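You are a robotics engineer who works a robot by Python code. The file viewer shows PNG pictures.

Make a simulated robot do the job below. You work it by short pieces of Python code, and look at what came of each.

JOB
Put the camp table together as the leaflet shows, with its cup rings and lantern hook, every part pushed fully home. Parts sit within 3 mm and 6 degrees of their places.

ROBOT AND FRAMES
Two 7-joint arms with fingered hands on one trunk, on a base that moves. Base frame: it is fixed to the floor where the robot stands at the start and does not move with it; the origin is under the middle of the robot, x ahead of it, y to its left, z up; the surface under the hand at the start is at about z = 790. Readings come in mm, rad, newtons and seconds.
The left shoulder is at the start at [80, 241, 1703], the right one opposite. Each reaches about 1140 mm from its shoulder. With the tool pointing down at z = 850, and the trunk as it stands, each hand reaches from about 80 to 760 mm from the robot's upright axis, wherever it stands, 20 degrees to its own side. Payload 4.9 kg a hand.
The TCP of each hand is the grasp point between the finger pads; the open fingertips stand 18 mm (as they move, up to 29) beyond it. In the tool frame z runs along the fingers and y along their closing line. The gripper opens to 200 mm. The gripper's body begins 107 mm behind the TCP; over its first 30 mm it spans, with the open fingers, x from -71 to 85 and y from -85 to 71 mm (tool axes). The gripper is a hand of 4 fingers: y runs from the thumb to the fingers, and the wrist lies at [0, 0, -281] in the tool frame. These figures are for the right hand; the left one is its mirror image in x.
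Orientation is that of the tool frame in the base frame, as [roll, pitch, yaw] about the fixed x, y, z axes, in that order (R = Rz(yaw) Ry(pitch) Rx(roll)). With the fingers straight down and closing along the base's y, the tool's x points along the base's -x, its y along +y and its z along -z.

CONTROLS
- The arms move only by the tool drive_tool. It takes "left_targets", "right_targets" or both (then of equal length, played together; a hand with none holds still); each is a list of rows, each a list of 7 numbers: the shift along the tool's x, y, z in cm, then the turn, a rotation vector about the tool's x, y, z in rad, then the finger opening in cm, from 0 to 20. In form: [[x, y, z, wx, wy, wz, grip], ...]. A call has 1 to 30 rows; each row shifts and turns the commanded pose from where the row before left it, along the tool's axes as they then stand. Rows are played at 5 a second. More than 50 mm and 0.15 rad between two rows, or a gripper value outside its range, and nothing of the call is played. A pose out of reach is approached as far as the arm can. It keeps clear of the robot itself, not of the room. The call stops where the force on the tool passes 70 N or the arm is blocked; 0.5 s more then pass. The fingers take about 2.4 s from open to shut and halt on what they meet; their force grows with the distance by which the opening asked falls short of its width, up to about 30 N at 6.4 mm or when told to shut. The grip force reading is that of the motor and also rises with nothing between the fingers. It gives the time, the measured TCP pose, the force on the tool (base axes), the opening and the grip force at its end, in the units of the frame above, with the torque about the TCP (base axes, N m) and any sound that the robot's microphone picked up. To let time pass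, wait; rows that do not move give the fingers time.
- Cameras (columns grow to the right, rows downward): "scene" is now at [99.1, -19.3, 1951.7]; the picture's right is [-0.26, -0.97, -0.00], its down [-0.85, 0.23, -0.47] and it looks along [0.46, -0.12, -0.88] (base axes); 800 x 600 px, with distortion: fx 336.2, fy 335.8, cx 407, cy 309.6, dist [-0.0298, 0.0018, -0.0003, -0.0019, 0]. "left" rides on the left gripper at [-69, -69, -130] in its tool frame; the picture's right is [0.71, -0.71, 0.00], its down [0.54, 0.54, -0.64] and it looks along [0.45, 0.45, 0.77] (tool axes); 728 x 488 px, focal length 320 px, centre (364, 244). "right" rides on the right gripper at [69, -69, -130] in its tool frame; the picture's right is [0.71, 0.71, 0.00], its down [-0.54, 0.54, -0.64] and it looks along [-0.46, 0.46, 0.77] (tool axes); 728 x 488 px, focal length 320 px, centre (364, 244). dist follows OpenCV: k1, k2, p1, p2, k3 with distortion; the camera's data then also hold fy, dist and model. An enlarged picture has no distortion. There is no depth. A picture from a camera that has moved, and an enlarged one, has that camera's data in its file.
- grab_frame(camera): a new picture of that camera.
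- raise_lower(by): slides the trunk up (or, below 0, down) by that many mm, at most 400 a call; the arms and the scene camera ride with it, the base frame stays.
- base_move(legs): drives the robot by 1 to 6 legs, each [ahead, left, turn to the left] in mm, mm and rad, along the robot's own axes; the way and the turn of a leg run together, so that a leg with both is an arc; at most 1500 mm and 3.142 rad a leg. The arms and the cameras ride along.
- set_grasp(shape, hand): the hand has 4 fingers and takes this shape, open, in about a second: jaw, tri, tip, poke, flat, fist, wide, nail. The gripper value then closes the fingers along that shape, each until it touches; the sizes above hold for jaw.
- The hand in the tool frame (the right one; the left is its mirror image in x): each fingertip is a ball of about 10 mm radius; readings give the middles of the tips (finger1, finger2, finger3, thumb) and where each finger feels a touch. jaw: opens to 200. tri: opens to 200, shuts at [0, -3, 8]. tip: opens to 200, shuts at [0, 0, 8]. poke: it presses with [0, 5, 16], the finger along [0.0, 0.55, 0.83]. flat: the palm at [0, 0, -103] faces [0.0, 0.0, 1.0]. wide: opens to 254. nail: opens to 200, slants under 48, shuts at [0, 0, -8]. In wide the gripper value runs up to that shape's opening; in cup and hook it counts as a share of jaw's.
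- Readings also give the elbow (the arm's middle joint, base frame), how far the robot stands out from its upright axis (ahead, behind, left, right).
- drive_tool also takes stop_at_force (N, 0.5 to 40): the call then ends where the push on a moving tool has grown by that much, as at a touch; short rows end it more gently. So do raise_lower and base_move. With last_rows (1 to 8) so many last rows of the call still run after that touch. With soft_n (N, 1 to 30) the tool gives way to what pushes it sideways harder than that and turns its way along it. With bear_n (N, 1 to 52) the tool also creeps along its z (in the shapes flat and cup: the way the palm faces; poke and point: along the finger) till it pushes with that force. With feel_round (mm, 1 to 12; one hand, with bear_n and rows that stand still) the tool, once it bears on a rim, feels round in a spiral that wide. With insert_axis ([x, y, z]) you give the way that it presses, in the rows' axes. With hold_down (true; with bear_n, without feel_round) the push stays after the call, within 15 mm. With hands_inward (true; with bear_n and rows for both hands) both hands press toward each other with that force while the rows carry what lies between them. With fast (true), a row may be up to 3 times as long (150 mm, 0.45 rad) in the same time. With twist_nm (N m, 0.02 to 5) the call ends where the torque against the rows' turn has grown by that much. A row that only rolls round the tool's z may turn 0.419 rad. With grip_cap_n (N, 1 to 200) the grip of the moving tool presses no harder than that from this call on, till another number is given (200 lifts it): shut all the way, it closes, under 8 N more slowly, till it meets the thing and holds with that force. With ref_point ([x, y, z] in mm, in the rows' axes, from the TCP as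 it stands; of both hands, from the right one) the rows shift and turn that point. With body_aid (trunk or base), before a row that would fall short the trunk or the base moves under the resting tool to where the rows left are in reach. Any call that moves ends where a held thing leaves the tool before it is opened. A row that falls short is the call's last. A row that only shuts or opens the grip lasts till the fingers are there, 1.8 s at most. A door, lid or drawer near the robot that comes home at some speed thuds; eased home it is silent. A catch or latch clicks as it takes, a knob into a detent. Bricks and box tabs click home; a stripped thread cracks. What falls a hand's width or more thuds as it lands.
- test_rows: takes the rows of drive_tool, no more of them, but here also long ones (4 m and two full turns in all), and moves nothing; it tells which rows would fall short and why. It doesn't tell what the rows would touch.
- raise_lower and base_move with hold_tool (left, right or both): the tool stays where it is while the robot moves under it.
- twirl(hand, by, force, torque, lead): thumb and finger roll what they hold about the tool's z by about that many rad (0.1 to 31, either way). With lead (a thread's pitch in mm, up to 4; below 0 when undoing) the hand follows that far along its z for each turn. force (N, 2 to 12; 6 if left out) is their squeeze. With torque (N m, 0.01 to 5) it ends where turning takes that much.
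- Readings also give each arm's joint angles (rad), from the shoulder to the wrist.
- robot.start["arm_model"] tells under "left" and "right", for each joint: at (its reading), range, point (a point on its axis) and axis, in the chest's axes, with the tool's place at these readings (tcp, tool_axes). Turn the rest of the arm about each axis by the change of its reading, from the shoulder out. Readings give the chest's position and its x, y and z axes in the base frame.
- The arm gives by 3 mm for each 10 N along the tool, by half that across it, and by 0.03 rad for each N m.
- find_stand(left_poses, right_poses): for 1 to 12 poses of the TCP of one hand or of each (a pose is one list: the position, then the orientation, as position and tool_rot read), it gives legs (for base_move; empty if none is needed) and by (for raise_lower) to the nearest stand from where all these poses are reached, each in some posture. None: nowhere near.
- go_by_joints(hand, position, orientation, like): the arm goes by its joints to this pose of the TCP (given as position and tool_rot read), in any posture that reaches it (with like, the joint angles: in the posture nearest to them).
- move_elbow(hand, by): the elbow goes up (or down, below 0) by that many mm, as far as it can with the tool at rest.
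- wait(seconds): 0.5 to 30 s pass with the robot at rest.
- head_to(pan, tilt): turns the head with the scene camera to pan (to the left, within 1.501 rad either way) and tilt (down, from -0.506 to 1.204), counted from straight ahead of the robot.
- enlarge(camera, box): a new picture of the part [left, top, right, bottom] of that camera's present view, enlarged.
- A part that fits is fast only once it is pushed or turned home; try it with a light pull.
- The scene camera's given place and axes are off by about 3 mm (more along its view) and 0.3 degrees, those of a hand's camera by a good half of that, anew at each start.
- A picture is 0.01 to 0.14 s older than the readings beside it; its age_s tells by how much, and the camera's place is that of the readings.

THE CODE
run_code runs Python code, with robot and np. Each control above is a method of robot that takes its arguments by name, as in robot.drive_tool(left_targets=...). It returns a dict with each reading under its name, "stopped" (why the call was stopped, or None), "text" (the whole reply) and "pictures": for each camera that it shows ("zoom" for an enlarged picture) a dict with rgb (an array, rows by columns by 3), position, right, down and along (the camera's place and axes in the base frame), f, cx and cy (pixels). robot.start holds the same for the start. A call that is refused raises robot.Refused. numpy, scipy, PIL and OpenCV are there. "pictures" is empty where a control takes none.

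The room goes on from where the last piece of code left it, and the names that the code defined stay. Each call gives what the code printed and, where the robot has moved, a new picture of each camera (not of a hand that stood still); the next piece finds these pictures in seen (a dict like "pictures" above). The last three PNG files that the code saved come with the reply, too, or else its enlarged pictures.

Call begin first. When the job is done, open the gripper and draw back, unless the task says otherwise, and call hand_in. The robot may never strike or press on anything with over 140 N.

Request:
begin()

```text
The code runs in /workdir/runs/start0.
time: 0.0
left_position: [586.8, 41.1, 1113.7]
left_tool_rot: [3.139, -0.001, 3.142]
left_ft_force: [0.1, 0.3, 0.5]
left_torque: [0.01, -0.02, 0.0]
left_gripper_width: 199.9
left_finger_force: 0.1
left_shape: jaw
left_fingertips: [[-110.1, 0.1, 7.8], [-0.3, 110.1, 7.2], [110.1, 0.0, 8.2], [0.3, -110.2, 8.0]]
left_joint angles: [-0.394, 0.23, 0.021, 1.733, -0.005, -1.962, 1.943]
left_elbow: [212.0, 187.2, 1277.2]
right_position: [524.1, -489.9, 1120.8]
right_tool_rot: [3.142, -0.001, 3.142]
right_ft_force: [0.3, -0.3, 0.4]
right_torque: [0.03, 0.03, 0.0]
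right_gripper_width: 199.9
right_finger_force: 0.1
right_shape: jaw
right_fingertips: [[109.1, -0.3, 7.2], [-0.5, 109.7, 8.5], [-109.1, 0.1, 8.7], [1.2, -109.8, 7.9]]
right_joint angles: [0.494, 0.159, 0.017, 1.841, -0.002, -2.0, -2.084]
right_elbow: [176.3, -296.2, 1266.1]
trunk travel left (down, up): [-721.0, 119.0]
robot x, y, heading: [-3.1, -0.3, 0.001]
stands out: [707.0, 300.0, 341.0, 610.0]
chest position: [5.7, -2.4, 1703.5]
chest axes: [[1.0, 0.0, -0.0033], [0.0, 1.0, 0.0013], [0.0033, -0.0013, 1.0]]
head pan, tilt: [-0.262, 1.075]
at 0 s; pictures: scene, right, left
```

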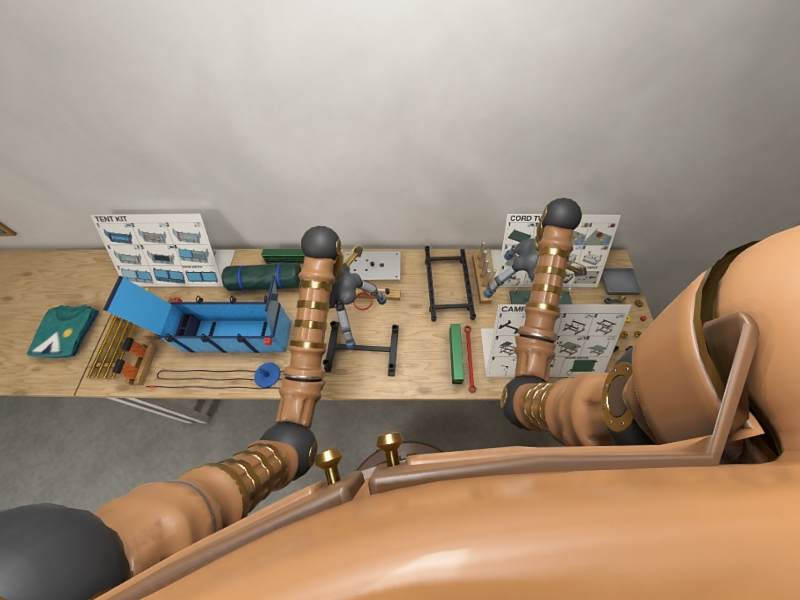

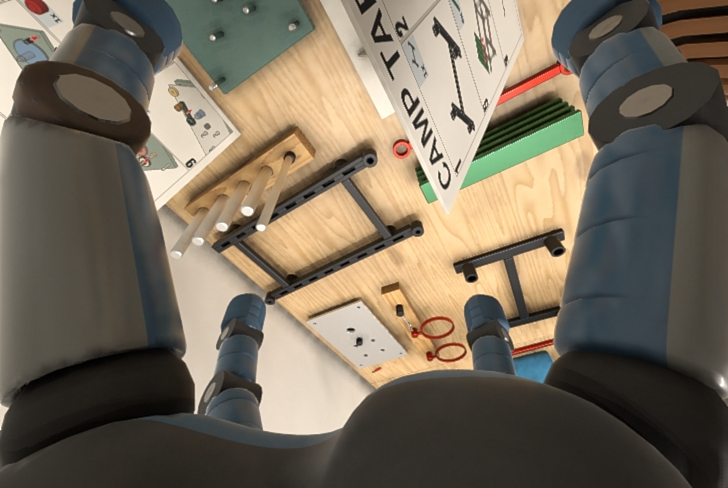

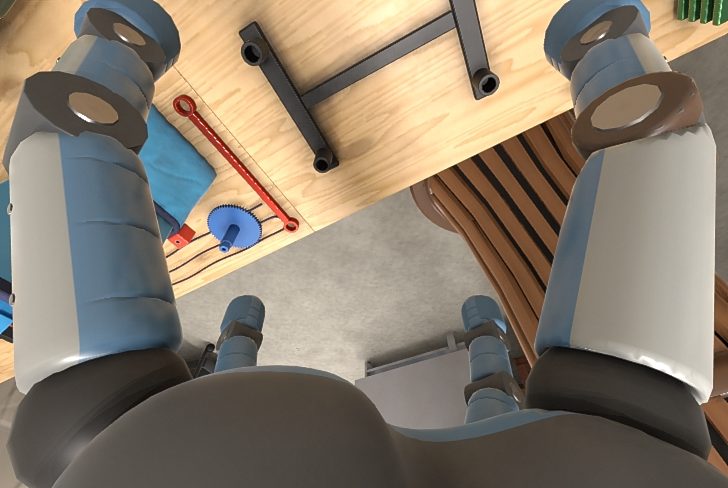

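```python
r=robot.enlarge(camera="scene", box=[470,290,640,390])
r=robot.enlarge(camera="scene", box=[310,230,500,400])
print(robot.start.keys())
print(robot.start["arm_model"])
```

```text
dict_keys(['stopped', 'text', 'time', 'left_position', 'left_tool_rot', 'left_ft_force', 'left_torque', 'left_gripper_width', 'left_finger_force', 'left_shape', 'left_fingertips', 'left_joint angles', 'left_elbow', 'right_position', 'right_tool_rot', 'right_ft_force', 'right_torque', 'right_gripper_width', 'right_finger_force', 'right_shape', 'right_fingertips', 'right_joint angles', 'right_elbow', 'trunk travel left (down, up)', 'robot x, y, heading', 'stands out', 'chest position', 'chest axes', 'head pan, tilt', 'pictures', 'arm_model'])
{'left': {'at': [-0.39392, 0.23091, 0.02077, 1.73381, -0.00576, -1.96227, 1.94238], 'range': [[-1.8675, 1.8675], [-1.15192, 2.16421], [-2.56563, 2.56563], [0.03491, 2.56563], [-2.86234, 2.86234], [-2.00713, 2.00713], [-3.00197, 3.00197]], 'point': [[74.0, 243.3, 110.4], [74.3, 243.1, 0.1], [103.1, 231.2, -130.4], [207.8, 188.6, -425.3], [336.1, 138.4, -412.3], [577.2, 44.3, -303.7], [577.6, 44.2, -373.7]], 'axis': [[-0.0033, 0.0013, 1.0], [-0.3839, -0.9234, -0.0001], [-0.2145, 0.0891, 0.9727], [-0.3652, -0.9309, 0.0047], [-0.8591, 0.335, -0.387], [-0.3631, -0.9317, -0.0005], [-0.0056, 0.0016, 1.0]], 'slides': [False, False, False, False, False, False, False], 'tcp': [578.8, 43.9, -584.4], 'tool_axes': [[-1.0, 0.0001, -0.0056], [0.0001, 1.0, -0.0016], [0.0056, -0.0016, -1.0]]}, 'right': {'at': [0.4948, 0.1597, 0.01728, 1.84202, -0.00227, -1.99927, -2.08357], 'range': [[-1.8675, 1.8675], [-1.15192, 2.16421], [-2.56563, 2.56563], [0.03491, 2.56563], [-2.86234, 2.86234], [-2.00713, 2.00713], [-3.00197, 3.00197]], 'point': [[74.0, -238.6, 111.0], [74.3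, -238.7, 0.7], [93.6, -249.0, -131.7], [174.0, -293.1, -433.8], [293.6, -360.3, -415.8], [515.4, -485.4, -297.7], [515.8, -485.5, -367.7]], 'axis': [[0.0033, -0.0013, -1.0], [-0.4748, -0.8801, -0.0004], [0.1432, -0.0767, -0.9867], [-0.4897, -0.8719, -0.0032], [0.7903, -0.4454, 0.4208], [-0.4905, -0.8714, -0.0013], [0.0057, -0.0018, -1.0]], 'slides': [False, False, False, False, False, False, False], 'tcp': [517.0, -485.9, -578.4], 'tool_axes': [[-1.0, -0.0001, -0.0057], [-0.0001, 1.0, -0.0018], [0.0057, -0.0018, -1.0]]}}
at 0 s; pictures: 002_zoom.png, 003_zoom.png
```

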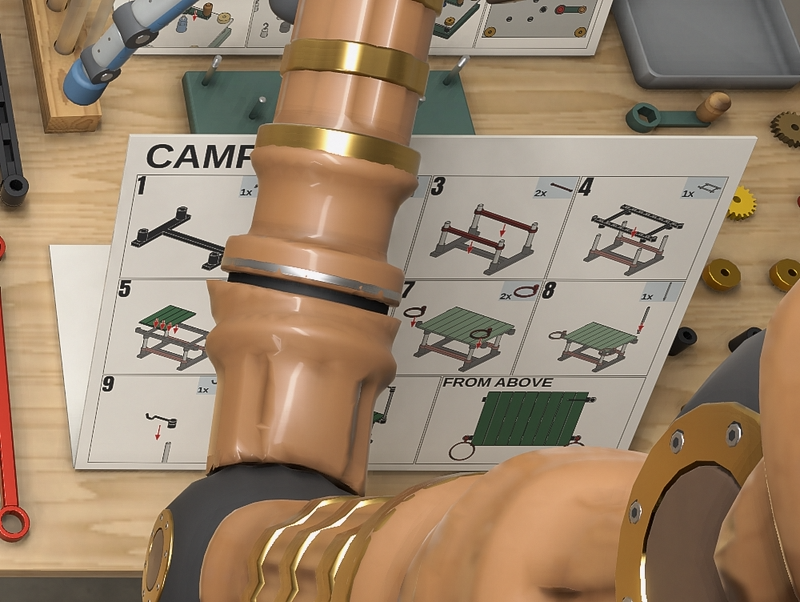

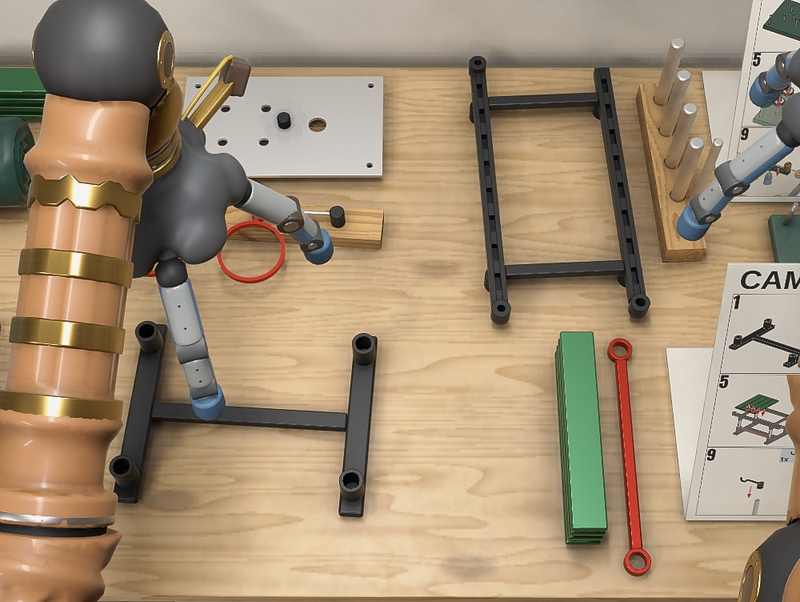

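```python
import numpy as np, cv2
from scipy.spatial.transform import Rotation as Rot
from PIL import Image
np.set_printoptions(precision=2, suppress=True, linewidth=160)
S={'last':robot.start}
def upd(r):
    S['last']={**S['last'],**r}; return r
def st():
    return upd(robot.wait(seconds=0.5))
def pose(h,r=None):
    r=r or S['last']
    return np.array(r[h+'_position'],float), Rot.from_euler('xyz',r[h+'_tool_rot']).as_matrix()
GR={'left':20.0,'right':20.0}
def rows_to(p0,R0,p1,R1,grip,step=45,astep=0.14,n=None):
    d=np.array(p1,float)-p0
    rv=Rot.from_matrix(R0.T@R1).as_rotvec()
    if n is None:
        n=max(1,int(np.ceil(np.linalg.norm(d)/step)),int(np.ceil(np.linalg.norm(rv)/astep)))
    rows=[];R=R0.copy()
    dR=Rot.from_rotvec(rv/n).as_matrix()
    for i in range(n):
        s=R.T@(d/n)/10
        rows.append([*map(float,s),*map(float,rv/n),float(grip)])
        R=R@dR
    return rows
def Rdown(yaw):
    # tool down; yaw=0: tool x=-X, y=+Y
    return Rot.from_euler('z',yaw).as_matrix()@np.diag([-1.,1,-1])
def brief(r,h):
    print(h,'pos',r[h+'_position'],'rot',r[h+'_tool_rot'],'F',r[h+'_ft_force'],'T',r[h+'_torque'],'w',r[h+'_gripper_width'],'gf',r[h+'_finger_force'],'stop:',r['stopped'])
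def move(h,p=None,R=None,grip=None,step=45,astep=0.14,q=False,**kw):
    p0,R0=pose(h)
    if p is None:p=p0
    if R is None:R=R0
    if grip is not None: GR[h]=grip
    rows=rows_to(p0,R0,p,R,GR[h],step,astep)
    for i in range(0,len(rows),30):
        r=upd(robot.drive_tool(**{h+'_targets':rows[i:i+30]},**kw))
        if r['stopped']: break
    if not q: brief(r,h)
    return r
r=move('right',[400,-750,1250])
print(r['text'])
r=move('left',[400,450,1250])
print(r['text'])
```

```text
right pos [398.5, -746.5, 1249.7] rot [3.14, -0.001, 3.142] F [0.2, -0.5, -0.1] T [0.01, -0.02, 0.02] w 199.9 gf 0.1 stop: None
time: 7.6
left_position: [586.6, 41.0, 1113.9]
left_tool_rot: [3.139, -0.001, 3.142]
left_ft_force: [0.3, -0.3, -0.1]
left_torque: [0.0, 0.0, 0.0]
left_gripper_width: 199.9
left_finger_force: 0.0
left_shape: jaw
left_fingertips: [[-110.1, 0.1, 7.8], [-0.3, 110.1, 7.2], [110.1, 0.0, 8.2], [0.3, -110.2, 8.0]]
left_joint angles: [-0.391, 0.232, 0.023, 1.733, -0.005, -1.965, 1.937]
left_elbow: [213.1, 190.0, 1278.8]
right_position: [398.5, -746.5, 1249.7]
right_tool_rot: [3.14, -0.001, 3.142]
right_ft_force: [0.2, -0.5, -0.1]
right_torque: [0.01, -0.02, 0.02]
right_gripper_width: 199.9
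right_finger_force: 0.1
right_shape: jaw
right_fingertips: [[109.1, -0.3, 7.2], [-0.5, 109.7, 8.5], [-109.1, 0.1, 8.7], [1.2, -109.8, 7.9]]
right_joint angles: [1.868, 1.342, -1.738, 1.745, 1.312, -1.449, -1.658]
right_elbow: [-7.2, -666.4, 1591.0]
right joints allow a turn about the tool's z of: [4.538, -1.222]
trunk travel left (down, up): [-721.0, 119.0]
robot x, y, heading: [-3.1, -0.3, 0.001]
stands out: [707.0, 300.0, 338.0, 869.0]
chest position: [3.6, -5.5, 1703.0]
chest axes: [[1.0, -0.0001, -0.0024], [0.0001, 1.0, 0.0029], [0.0024, -0.0029, 1.0]]
head pan, tilt: [-0.262, 1.075]
left pos [398.7, 453.5, 1250.7] rot [3.139, -0.001, 3.142] F [-0.4, 0.9, -0.9] T [-0.03, 0.01, 0.01] w 199.9 gf 0.0 stop: None
time: 15.5
left_position: [398.7, 453.5, 1250.7]
left_tool_rot: [3.139, -0.001, 3.142]
left_ft_force: [-0.4, 0.9, -0.9]
left_torque: [-0.03, 0.01, 0.01]
left_gripper_width: 199.9
left_finger_force: 0.0
left_shape: jaw
left_fingertips: [[-110.1, 0.1, 7.8], [-0.3, 110.1, 7.2], [110.1, 0.0, 8.2], [0.3, -110.2, 8.0]]
left_joint angles: [-0.621, 1.107, 1.831, 2.325, -1.059, -1.71, -0.159]
left_elbow: [424.4, 44.3, 1491.6]
right_position: [399.2, -746.1, 1250.4]
right_tool_rot: [3.14, -0.001, 3.142]
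right_ft_force: [0.1, 0.8, -0.3]
right_torque: [0.02, -0.02, 0.04]
right_gripper_width: 199.9
right_finger_force: 0.0
right_shape: jaw
right_fingertips: [[109.1, -0.3, 7.2], [-0.5, 109.7, 8.5], [-109.1, 0.1, 8.7], [1.2, -109.8, 7.9]]
right_joint angles: [1.868, 1.339, -1.74, 1.744, 1.311, -1.447, -1.66]
right_elbow: [-7.2, -666.4, 1591.0]
left joints allow a turn about the tool's z of: [2.967, -3.491]
trunk travel left (down, up): [-721.0, 119.0]
robot x, y, heading: [-3.1, -0.3, 0.001]
stands out: [520.0, 300.0, 574.0, 867.0]
chest position: [5.3, -3.8, 1703.9]
chest axes: [[1.0, 0.0001, -0.0028], [-0.0001, 1.0, 0.002], [0.0028, -0.002, 1.0]]
head pan, tilt: [-0.262, 1.075]
at 15 s; pictures: scene, right, left
```

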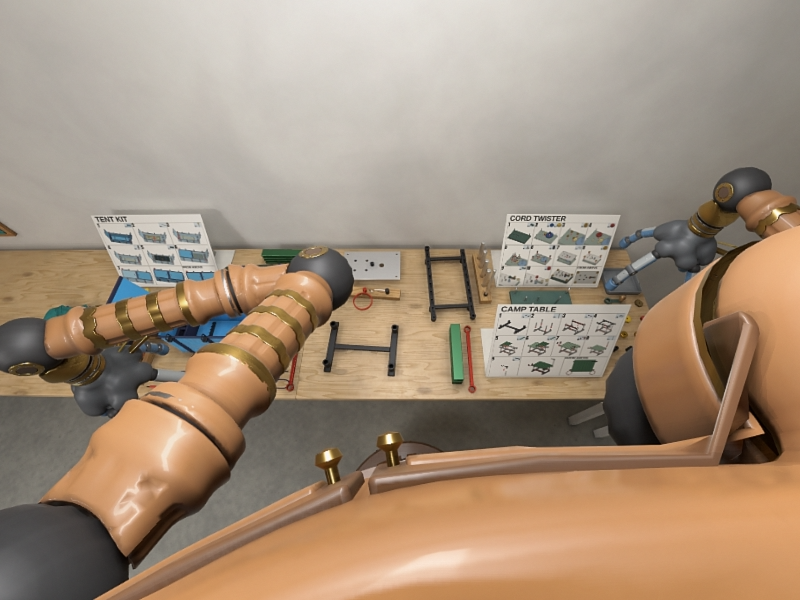

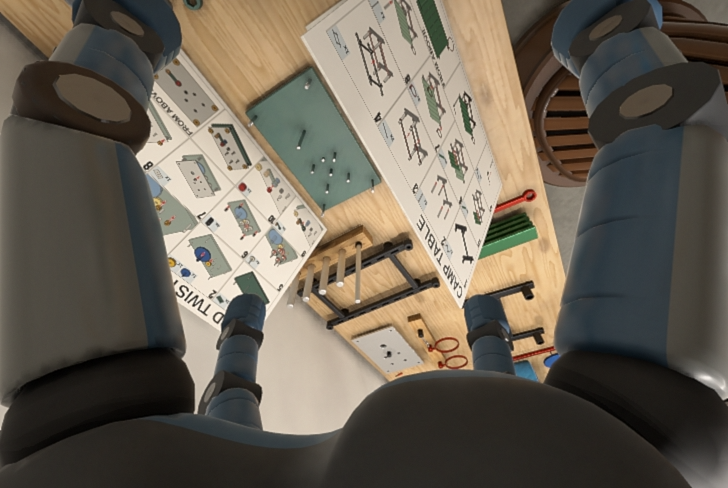

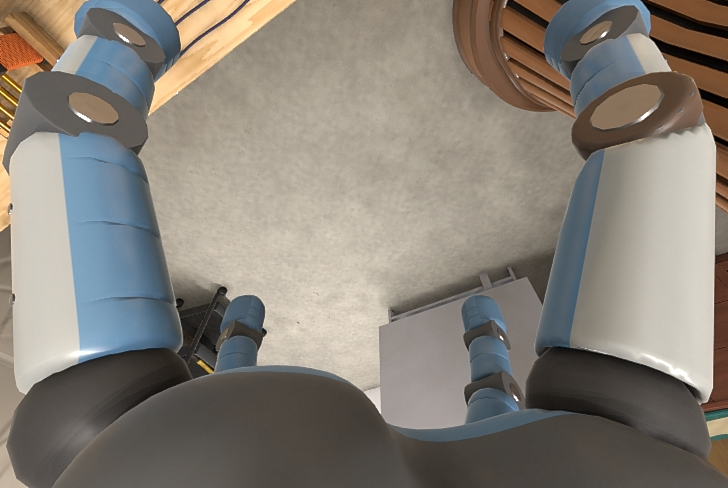

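```python
r=robot.enlarge(camera="scene", box=[485,298,635,385])
r=robot.enlarge(camera="scene", box=[490,312,566,378])
r=robot.enlarge(camera="scene", box=[550,312,626,378])
print(r['pictures']['zoom']['rgb'].shape)
```

```text
(602, 800, 3)
at 15 s; pictures: 007_zoom.png, 008_zoom.png, 009_zoom.png
```

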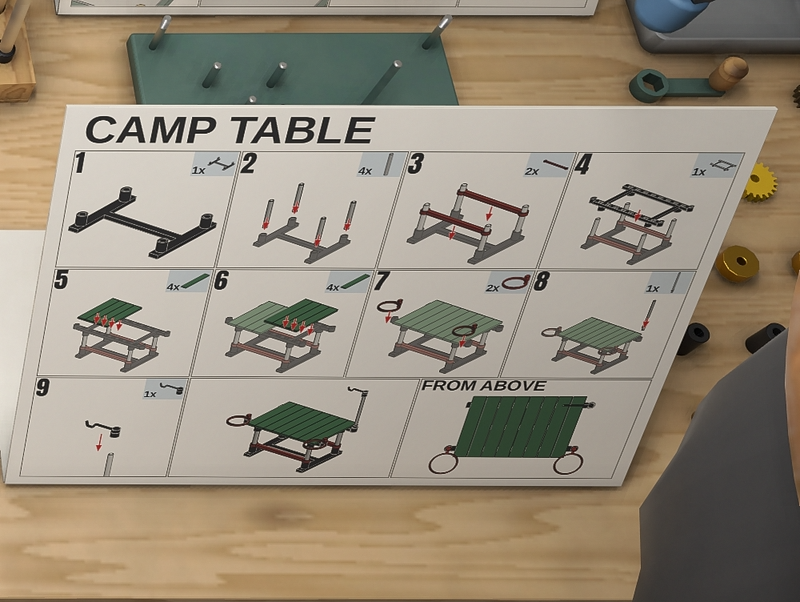

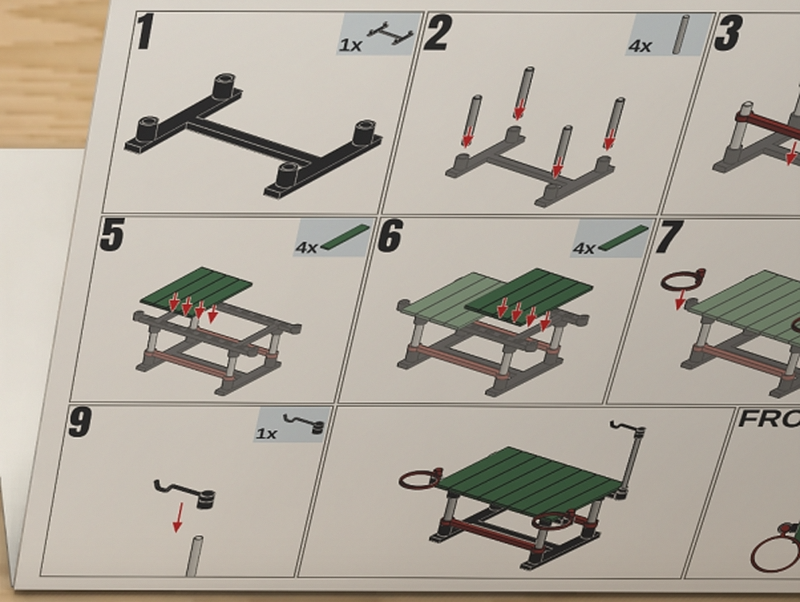

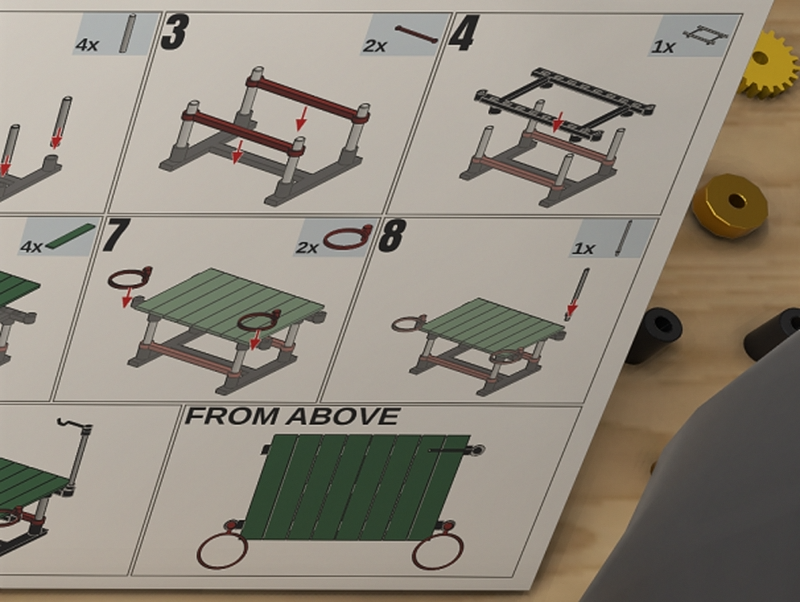

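```python
r=upd(robot.move_elbow(hand='left',by=-250)); print(r['left_elbow'],r['left_joint angles'],r['stopped'])
r=robot.enlarge(camera="scene", box=[250,235,400,345])
r=robot.enlarge(camera="scene", box=[380,235,510,335])
r=robot.enlarge(camera="scene", box=[270,300,490,410])
```

```text
[346.2, 67.2, 1387.8] [-0.703, 0.789, 1.705, 2.325, -0.883, -1.995, 0.047] None
at 17 s; pictures: scene, 011_zoom.png, 012_zoom.png, 013_zoom.png
```

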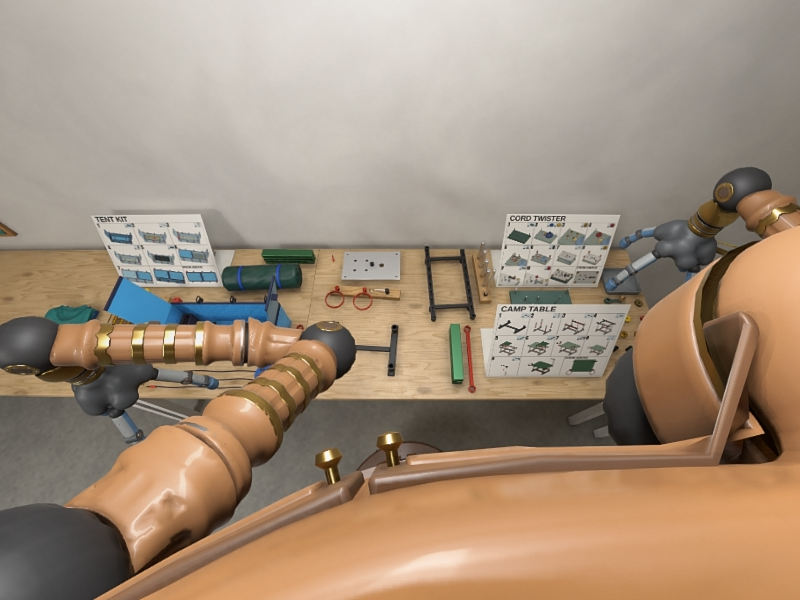

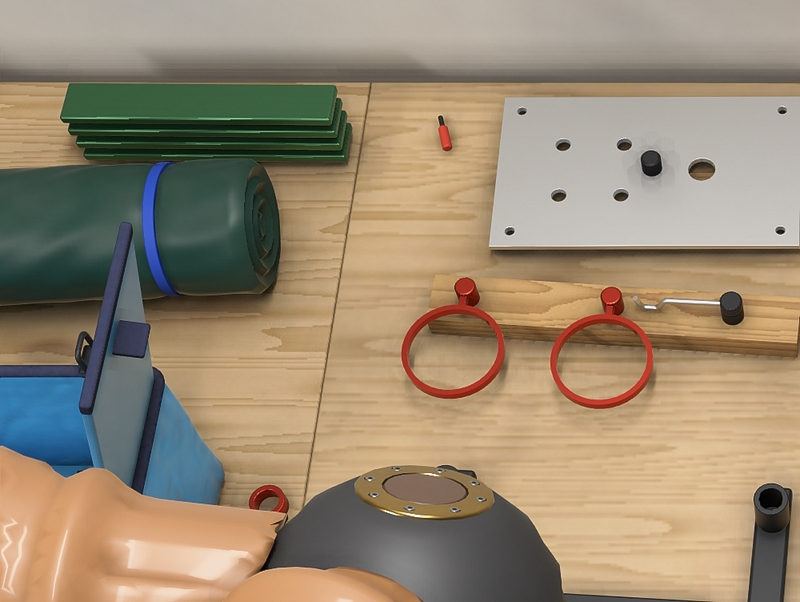

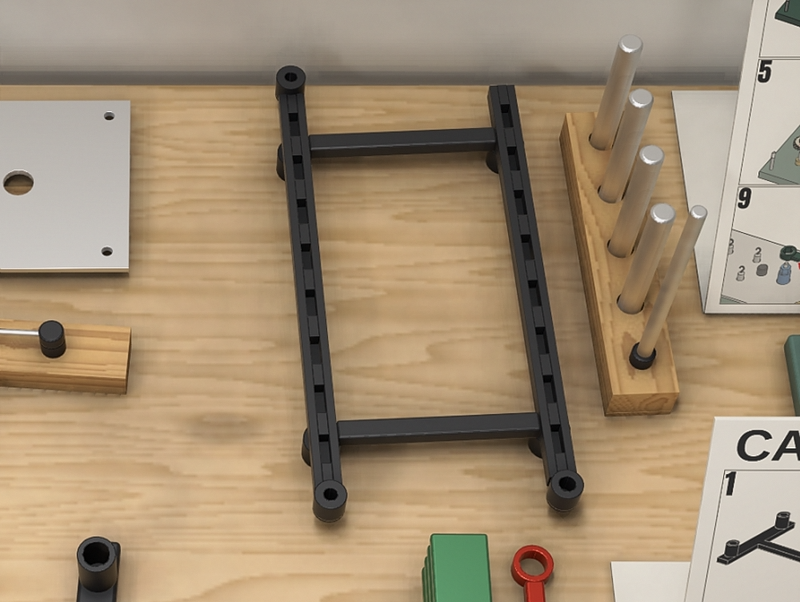

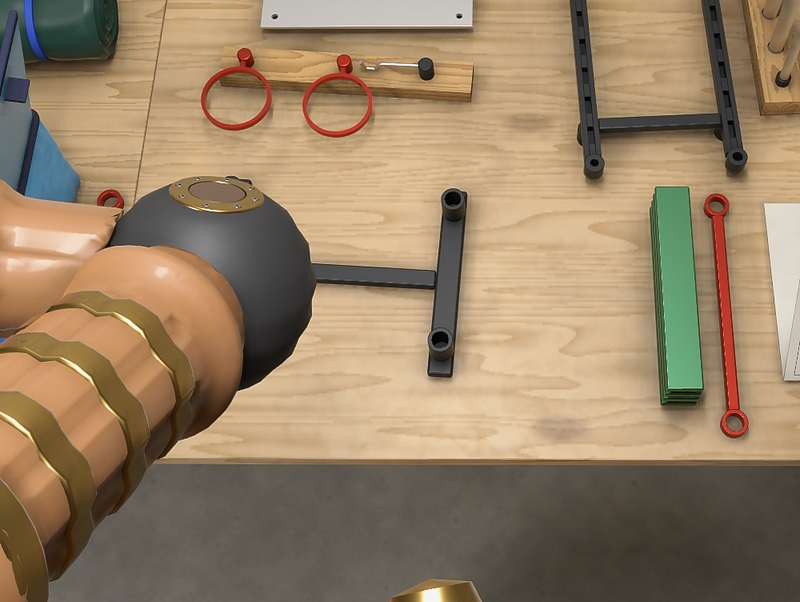

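```python
AM=robot.start['arm_model']
def chestT(r=None):
    r=r or S['last']
    T=np.eye(4);T[:3,:3]=np.array(r['chest axes']).T;T[:3,3]=r['chest position'];return T
def fk(h,q,C=None,full=False):
    m=AM[h];T=np.eye(4) if C is None else C.copy()
    pts=[]
    for i in range(7):
        a=np.array(m['axis'][i]);a/=np.linalg.norm(a);p=np.array(m['point'][i])
        pts.append(T[:3,:3]@p+T[:3,3])
        R=Rot.from_rotvec(a*(q[i]-m['at'][i])).as_matrix()
        E=np.eye(4);E[:3,:3]=R;E[:3,3]=p-R@p
        T=T@E
    T0=np.eye(4);T0[:3,:3]=np.array(m['tool_axes']).T;T0[:3,3]=m['tcp']
    T=T@T0
    return (T,pts) if full else T
for h in ['left','right']:
    T,pts=fk(h,S['last'][h+'_joint angles'],chestT(),True);print(T[:3,3],S['last'][h+'_position'],pts[3],S['last'][h+'_elbow'])
r=upd(robot.go_by_joints(hand='left',position=[400,620,1150],orientation=[np.pi,0,np.pi+0.8],like=[0.8,0.2,0,1.8,0,-1.95,1.5]))
print(r['text'])
```

```text
[ 394.75  454.04 1251.41] [399.0, 451.6, 1249.6] [ 344.09   68.67 1385.15] [346.2, 67.2, 1387.8]
[ 394.66 -745.42 1252.18] [399.4, -748.3, 1249.8] [  -8.85 -668.78 1593.81] [-4.5, -667.8, 1595.3]
time: 20.1
left_position: [401.2, 621.0, 1150.1]
left_tool_rot: [-3.141, 0.002, -2.341]
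left_ft_force: [0.1, -0.2, -0.3]
left_torque: [0.0, -0.01, -0.04]
left_gripper_width: 199.9
left_finger_force: 0.1
left_shape: jaw
left_fingertips: [[-110.1, 0.1, 7.8], [-0.3, 110.1, 7.2], [110.1, 0.0, 8.2], [0.3, -110.2, 8.0]]
left_joint angles: [-0.126, 0.365, 1.22, 1.909, -0.377, -2.009, 1.133]
left_elbow: [254.8, 257.3, 1292.1]
right_position: [399.7, -748.5, 1249.4]
right_tool_rot: [3.14, -0.001, 3.142]
right_ft_force: [0.4, -0.3, 0.4]
right_torque: [0.01, 0.02, -0.02]
right_gripper_width: 199.9
right_finger_force: 0.0
right_shape: jaw
right_fingertips: [[109.1, -0.3, 7.2], [-0.5, 109.7, 8.5], [-109.1, 0.1, 8.7], [1.2, -109.8, 7.9]]
right_joint angles: [1.866, 1.339, -1.738, 1.737, 1.312, -1.447, -1.663]
right_elbow: [-7.0, -667.8, 1592.9]
trunk travel left (down, up): [-721.0, 119.0]
robot x, y, heading: [-3.1, -0.3, 0.001]
stands out: [529.0, 300.0, 714.0, 868.0]
chest position: [4.8, -1.3, 1703.0]
chest axes: [[1.0, 0.0, -0.0023], [0.0, 1.0, 0.0015], [0.0023, -0.0015, 1.0]]
head pan, tilt: [-0.262, 1.075]
at 20 s; pictures: scene, left
```

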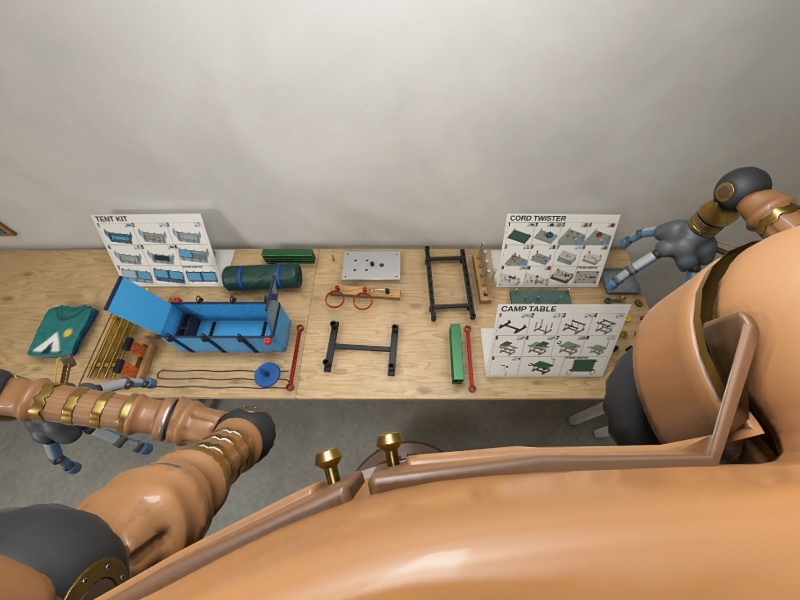

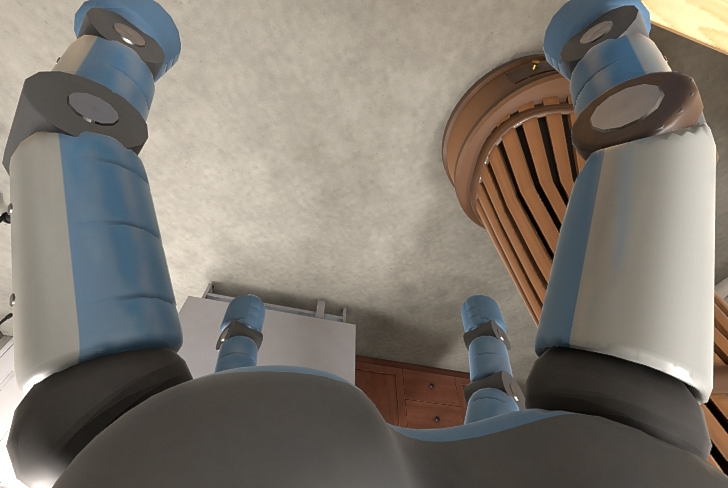

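```python
def camd(c):
    return dict(rgb=c['rgb'],p=np.array(c['position'],float),R=np.array([c['right'],c['down'],c['along']],float).T,f=c['f'],fy=c.get('fy',c['f']),cx=c['cx'],cy=c['cy'],dist=np.array(c.get('dist',[0,0,0,0,0]) if c.get('dist') is not None else [0]*5,float))
def zoom(cam,box):
    return camd(robot.enlarge(camera=cam,box=[int(b) for b in box])['pictures']['zoom'])
def grab(cam):
    return camd(robot.grab_frame(camera=cam)['pictures'][cam])
def ray(c,uv):
    K=np.array([[c['f'],0,c['cx']],[0,c['fy'],c['cy']],[0,0,1]])
    n=cv2.undistortPoints(np.array([[uv]],float),K,c['dist'])[0,0]
    d=c['R']@np.array([n[0],n[1],1]);return d/np.linalg.norm(d)
def onz(c,uv,z):
    d=ray(c,uv);return c['p']+d*(z-c['p'][2])/d[2]
def proj(c,P):
    P=np.atleast_2d(np.array(P,float));X=(P-c['p'])@c['R']
    x=X[:,0]/X[:,2];y=X[:,1]/X[:,2];k1,k2,p1,p2,k3=c['dist'];r2=x*x+y*y
    g=1+k1*r2+k2*r2**2+k3*r2**3
    xd=x*g+2*p1*x*y+p2*(r2+2*x*x);yd=y*g+p1*(r2+2*y*y)+2*p2*x*y
    return np.stack([c['f']*xd+c['cx'],c['fy']*yd+c['cy']],1)
def tri(obs):
    A=np.zeros((3,3));b=np.zeros(3)
    for c,uv in obs:
        d=ray(c,uv);M=np.eye(3)-np.outer(d,d);A+=M;b+=M@c['p']
    P=np.linalg.solve(A,b)
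    return P,[round(float(np.linalg.norm(np.cross(ray(c,uv),P-c['p']))),2) for c,uv in obs]
def ortho(c,xr,yr,z,s=1.0,grid=50,name=None):
    # up = +x, left = +y
    H=int((xr[1]-xr[0])*s);W=int((yr[1]-yr[0])*s)
    X=xr[1]-(np.arange(H))/s;Y=yr[1]-(np.arange(W))/s
    XX,YY=np.meshgrid(X,Y,indexing='ij')
    uv=proj(c,np.stack([XX.ravel(),YY.ravel(),np.full(XX.size,z)],1)).astype(np.float32)
    im=cv2.remap(np.ascontiguousarray(c['rgb']),uv[:,0].reshape(H,W),uv[:,1].reshape(H,W),cv2.INTER_CUBIC)
    if grid:
        ov=im.copy()
        for x in np.arange(np.ceil(xr[0]/grid)*grid,xr[1],grid):
            v=int(round((xr[1]-x)*s));cv2.line(ov,(0,v),(W,v),(0,255,255),1)
        for y in np.arange(np.ceil(yr[0]/grid)*grid,yr[1],grid):
            u=int(round((yr[1]-y)*s));cv2.line(ov,(u,0),(u,H),(0,255,255),1)
        im=cv2.addWeighted(im,0.7,ov,0.3,0)
        for x in np.arange(np.ceil(xr[0]/grid)*grid,xr[1],grid):
            v=int(round((xr[1]-x)*s));cv2.putText(im,str(int(x)),(2,v-2),0,0.4,(0,0,255),1)
        for y in np.arange(np.ceil(yr[0]/grid)*grid,yr[1],grid):
            u=int(round((yr[1]-y)*s));cv2.putText(im,str(int(y)),(u+2,12),0,0.4,(0,0,255),1)
    if name: Image.fromarray(im).save(name)
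    return im
def save(im,name): Image.fromarray(np.ascontiguousarray(im)).save(name)
z0=zoom('scene',[245,225,515,425]); print(z0['p'],z0['f'],z0['cx'],z0['cy'])
ortho(z0,[250,1150],[-650,450],790,1.0,name='map.png')
sc0=camd(seen['scene']); print({k:v for k,v in seen['scene'].items() if k!='rgb'})
ortho(sc0,[-100,1400],[-1200,1200],790,0.5,grid=100,name='map2.png')
```

```text
[  97.1  -19.6 1951.4] 987.9 479.5 254.7
{'position': array([  97.1,  -19.6, 1951.4]), 'right': array([-0.26, -0.97, -0.  ]), 'down': array([-0.85,  0.23, -0.47]), 'along': array([ 0.46, -0.12, -0.88]), 'f': 336.2, 'cx': 407.0, 'cy': 309.6, 'fy': 335.8, 'dist': array([-0.03,  0.  , -0.  , -0.  ,  0.  ]), 'model': 'radial', 'age_s': 0.026}
at 20 s; pictures: map.png, map2.png
```

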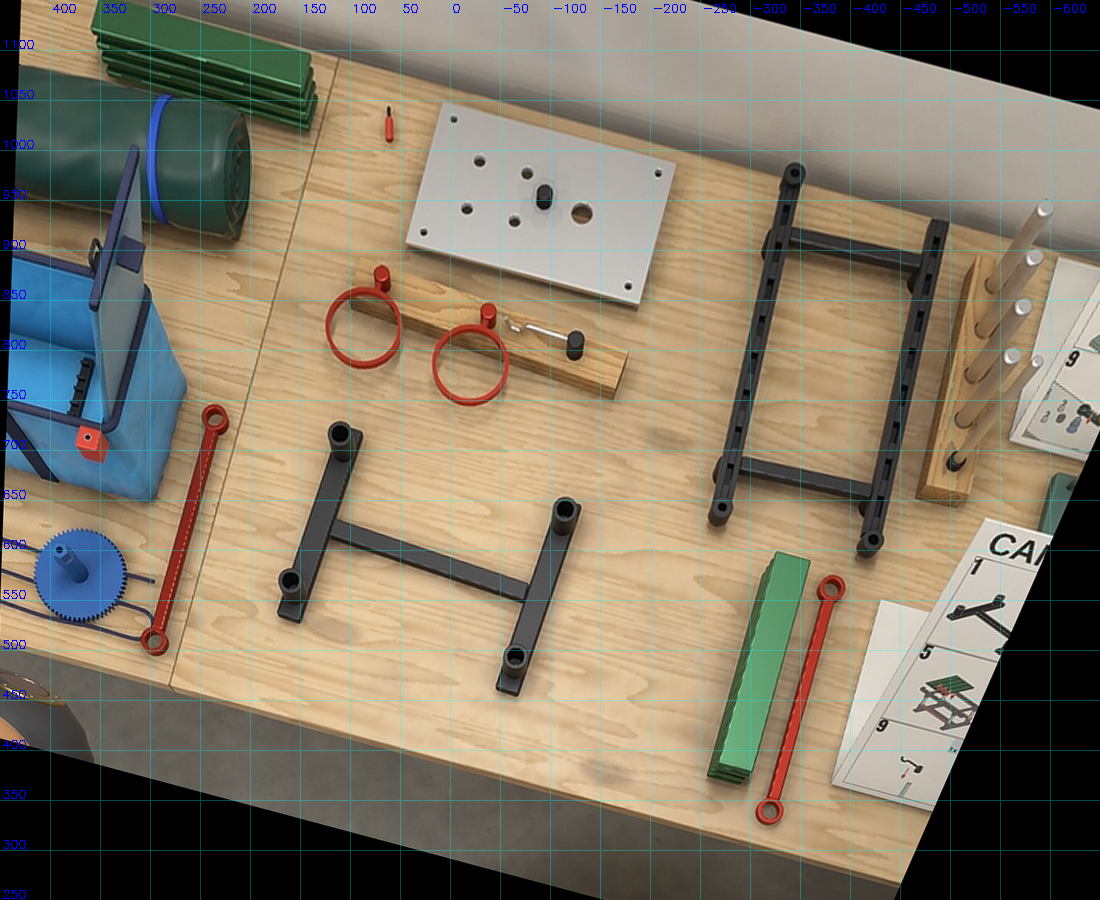

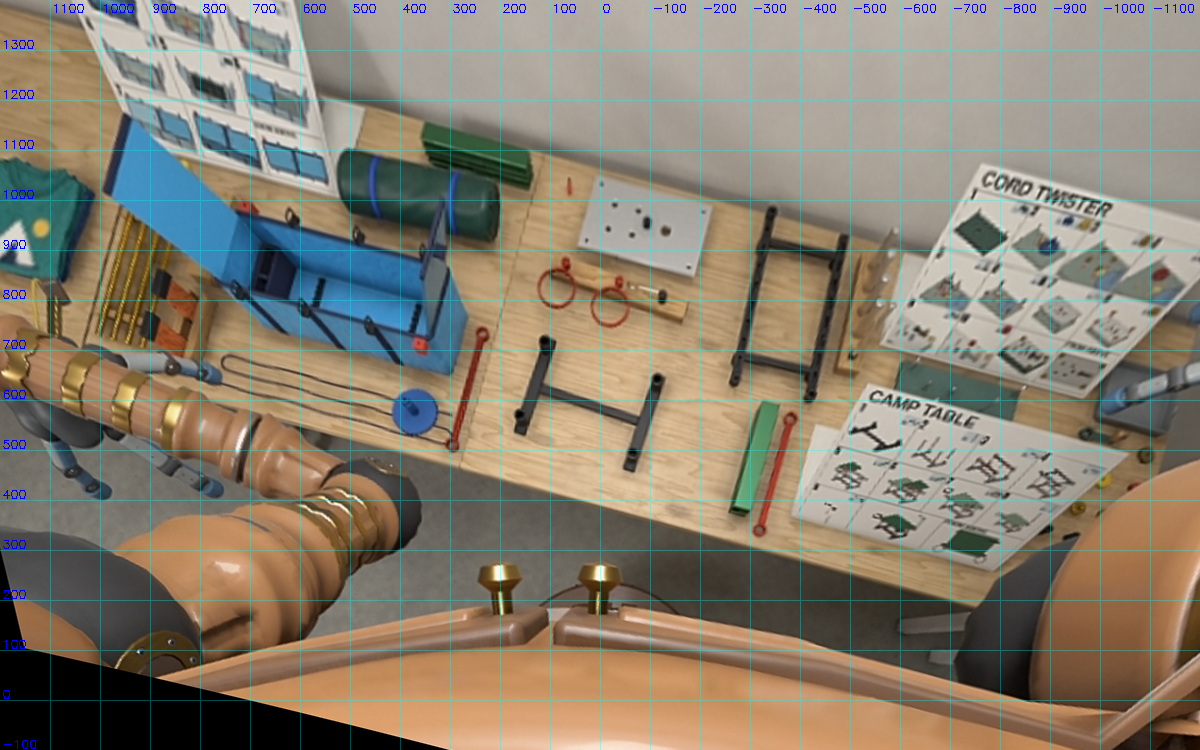

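```python
def grip(h,g,n=1,**kw):
    GR[h]=g
    return upd(robot.drive_tool(**{h+'_targets':[[0,0,0,0,0,0,float(g)]]*n},**kw))
ims=[]
for sh in ['jaw','tri','nail','tip']:
    r=upd(robot.set_grasp(shape=sh,hand='left')); print(sh,r['left_gripper_width'],r['left_fingertips'])
    for g in [10,6,4,2]:
        r=grip('left',g,2); print('  ',g,r['left_gripper_width'],r['left_fingertips'])
    ims.append(grab('left')['rgb'])
save(np.vstack([np.hstack(ims[:2]),np.hstack(ims[2:])]),'shapes.png')
```

```text
jaw 199.9 [[-110.1, 0.1, 7.8], [-0.3, 110.1, 7.2], [110.1, 0.0, 8.2], [0.3, -110.2, 8.0]]
   10 98.9 [[-59.1, 0.1, 7.9], [-0.3, 59.1, 7.5], [59.1, -0.8, 7.4], [0.1, -59.2, 8.5]]
   6 58.1 [[-39.0, 0.2, 8.6], [0.0, 39.3, 7.4], [38.8, -0.2, 7.7], [0.3, -40.1, 8.3]]
   4 39.1 [[-30.3, -0.3, 7.9], [-0.3, 29.2, 7.6], [29.9, 0.0, 8.5], [0.4, -30.4, 7.6]]
   2 18.5 [[-18.9, 0.0, 7.5], [0.1, 18.8, 8.2], [19.2, 0.4, 8.2], [0.1, -18.6, 8.1]]
tri 188.4 [[-107.1, 0.5, 9.9], [0.2, 107.3, 9.4], [106.3, 0.6, 8.7], [0.6, -107.7, 8.5]]
   10 98.9 [[-58.8, 0.0, 7.5], [0.1, 59.1, 8.4], [59.1, 0.0, 7.2], [0.3, -59.8, 8.2]]
   6 59.2 [[-39.5, -0.3, 8.1], [-0.6, 38.9, 7.7], [38.7, 0.1, 8.1], [0.0, -39.2, 8.3]]
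   4 37.8 [[-26.9, -0.5, 8.4], [-0.6, 27.9, 7.2], [26.7, 0.0, 8.0], [-0.5, -29.8, 8.7]]
   2 19.4 [[-20.4, -0.9, 9.6], [0.2, 20.3, 7.9], [20.0, -0.5, 9.3], [0.3, -20.2, 7.1]]
nail 191.5 [[-140.6, 0.7, -8.8], [-0.7, 108.0, 9.4], [140.5, 0.4, -8.6], [0.7, -108.5, 9.3]]
   10 100.7 [[-145.3, -0.6, -12.6], [0.4, 59.0, 7.9], [144.7, 0.2, -12.0], [-0.5, -60.0, 8.1]]
   6 59.7 [[-145.3, -0.6, -12.6], [0.4, 34.6, -0.4], [144.7, 0.2, -12.0], [-0.4, -38.1, 0.8]]
   4 39.7 [[-141.4, -0.1, -10.0], [0.4, 30.4, -7.5], [141.7, -0.4, -10.3], [-0.2, -30.1, -7.9]]
   2 19.0 [[-144.3, 0.1, -13.0], [-0.4, 18.8, -7.7], [146.4, 0.3, -12.6], [-0.7, -19.0, -7.3]]
tip 190.1 [[-145.9, 0.0, -12.0], [-0.5, 107.8, 8.7], [146.4, 0.3, -12.6], [0.0, -106.7, 9.1]]
   10 99.9 [[-145.4, 0.9, -11.7], [-0.1, 58.8, 8.0], [145.3, 0.1, -13.0], [0.6, -59.9, 7.5]]
   6 59.9 [[-146.6, -0.3, -12.9], [0.3, 39.5, 8.4], [145.7, 0.2, -14.2], [0.0, -40.4, 7.6]]
   4 36.6 [[-140.9, -0.1, -8.3], [0.0, 23.5, 5.9], [143.8, 0.1, -12.1], [-0.1, -26.4, 7.6]]
   2 18.7 [[-139.5, -0.2, -8.3], [0.2, 20.0, 8.5], [146.1, -0.3, -13.5], [0.4, -20.2, 7.9]]
at 54 s; pictures: scene, left, shapes.png
```

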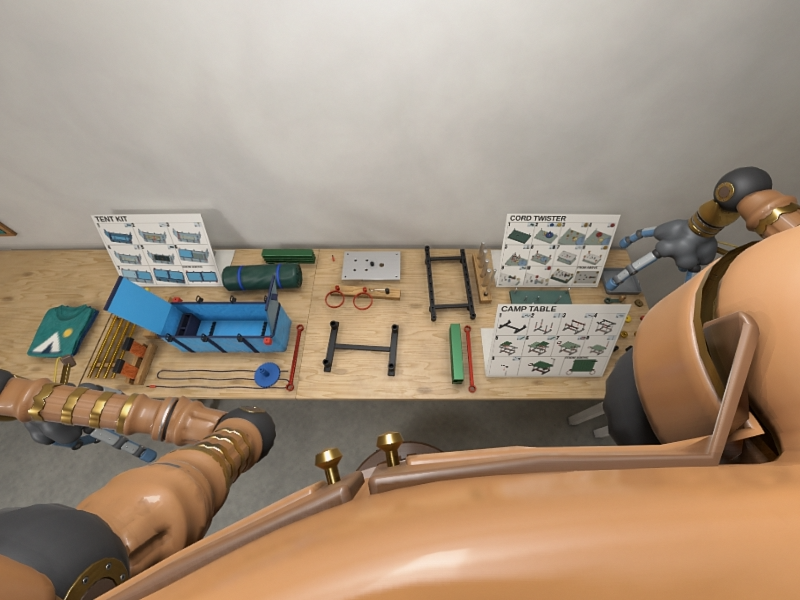

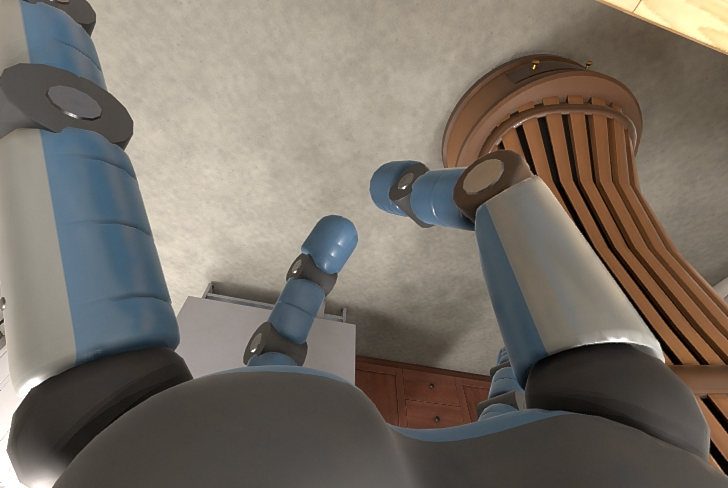

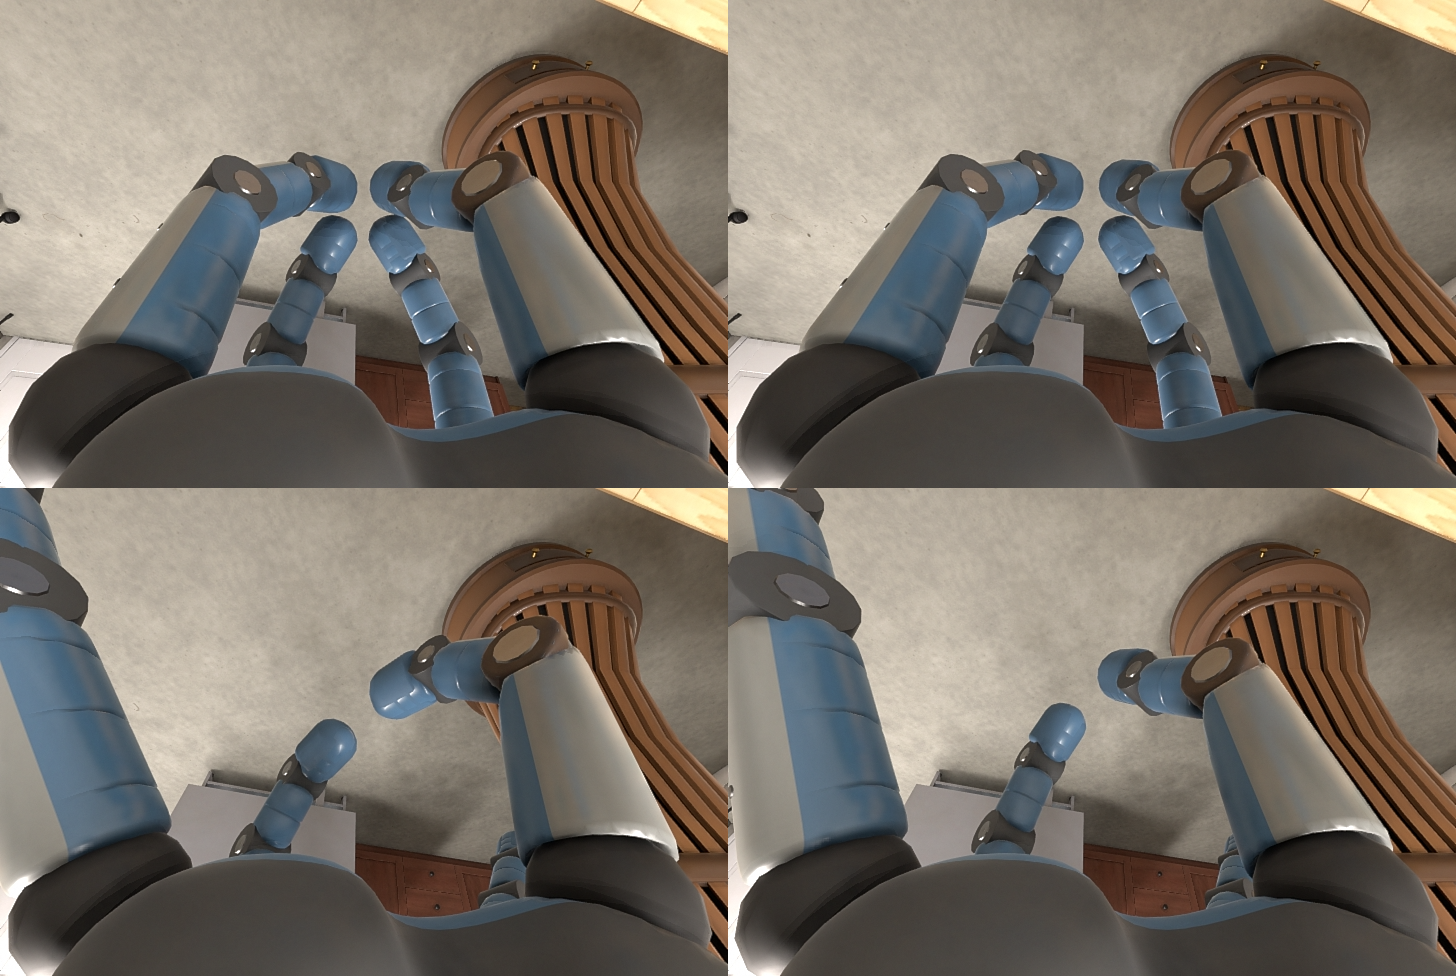

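```python
r=upd(robot.set_grasp(shape='jaw',hand='left')); GR['left']=20
def eul(R): return [float(a) for a in Rot.from_matrix(R).as_euler('xyz')]
def goj(h,p,R,like=None):
    kw={} if like is None else {'like':[float(a) for a in like]}
    r=upd(robot.go_by_joints(hand=h,position=[float(a) for a in p],orientation=eul(R),**kw)); brief(r,h); print('  q',r[h+'_joint angles'],'elbow',r[h+'_elbow']); return r
from scipy.optimize import least_squares
def ik(h,p,R,q0,C=None,w=0.02):
    C=chestT() if C is None else C
    lo,hi=np.array(AM[h]['range']).T
    def f(q):
        T=fk(h,q,C)
        return np.r_[T[:3,3]-p,300*Rot.from_matrix(R.T@T[:3,:3]).as_rotvec(),w*10*(q-q0)]
    s=least_squares(f,np.clip(q0,lo+.03,hi-.03),bounds=(lo+.02,hi-.02))
    T,pts=fk(h,s.x,C,True)
    return s.x,np.linalg.norm(s.fun[:6]),pts[3]
p=np.array([265,-570,1130.]);R=Rdown(np.radians(-60))
for q0 in [[0.8,0.2,0,1.8,0,-1.95,-1.5],S['last']['right_joint angles']]:
    print(ik('right',p,R,np.array(q0)))
t=robot.test_rows(right_targets=rows_to(*pose('right'),p,R,20)); print(t['text'])
```

```text
(array([-0.35, -0.36,  1.16,  2.16,  0.36, -1.99, -1.16]), np.float64(0.0019357141553050735), array([ -42.5 , -324.65, 1279.21]))
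(array([ 1.85,  1.62, -2.42,  2.16,  1.05, -0.86, -0.04]), np.float64(0.000697246570873826), array([ -16.8 , -678.61, 1695.02]))
every row is in reach
right fingertips at the last pose, as now bent (base frame): [[210.0, -475.0, 1122.0], [359.0, -515.0, 1122.0], [319.0, -664.0, 1122.0], [170.0, -624.0, 1122.0]]
at 55 s; pictures: scene, left
```

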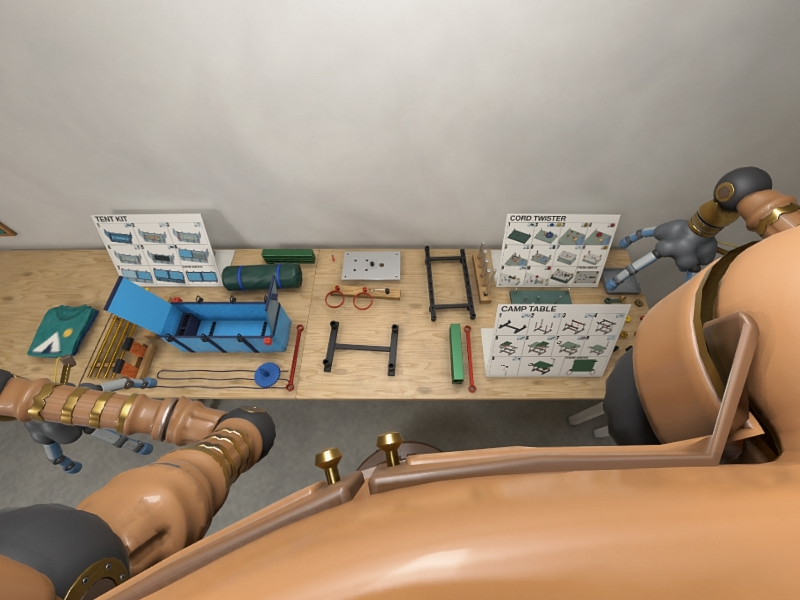

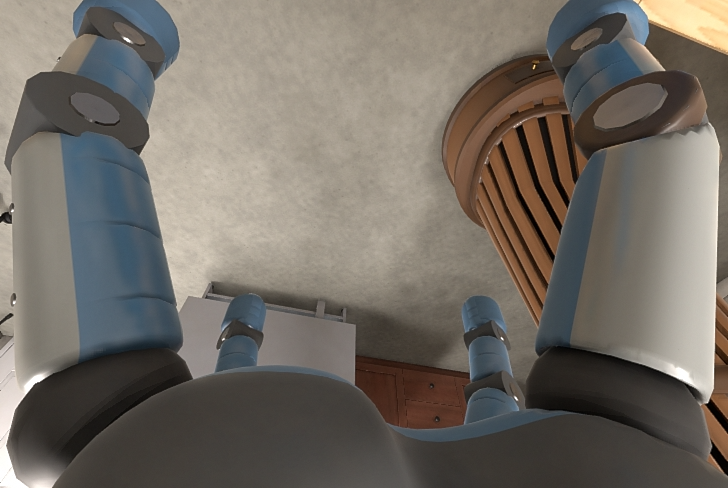

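```python
r=move('right',p,R); print(r['right_joint angles'],r['right_elbow'])
```

```text
right pos [265.7, -570.1, 1129.5] rot [-3.141, 0.006, 2.096] F [0.0, 0.5, 1.2] T [-0.04, 0.03, -0.01] w 199.9 gf 0.1 stop: None
[1.866, 1.606, -2.416, 2.173, 1.025, -0.881, -0.031] [-25.5, -678.7, 1691.9]
at 57 s; pictures: scene, right
```

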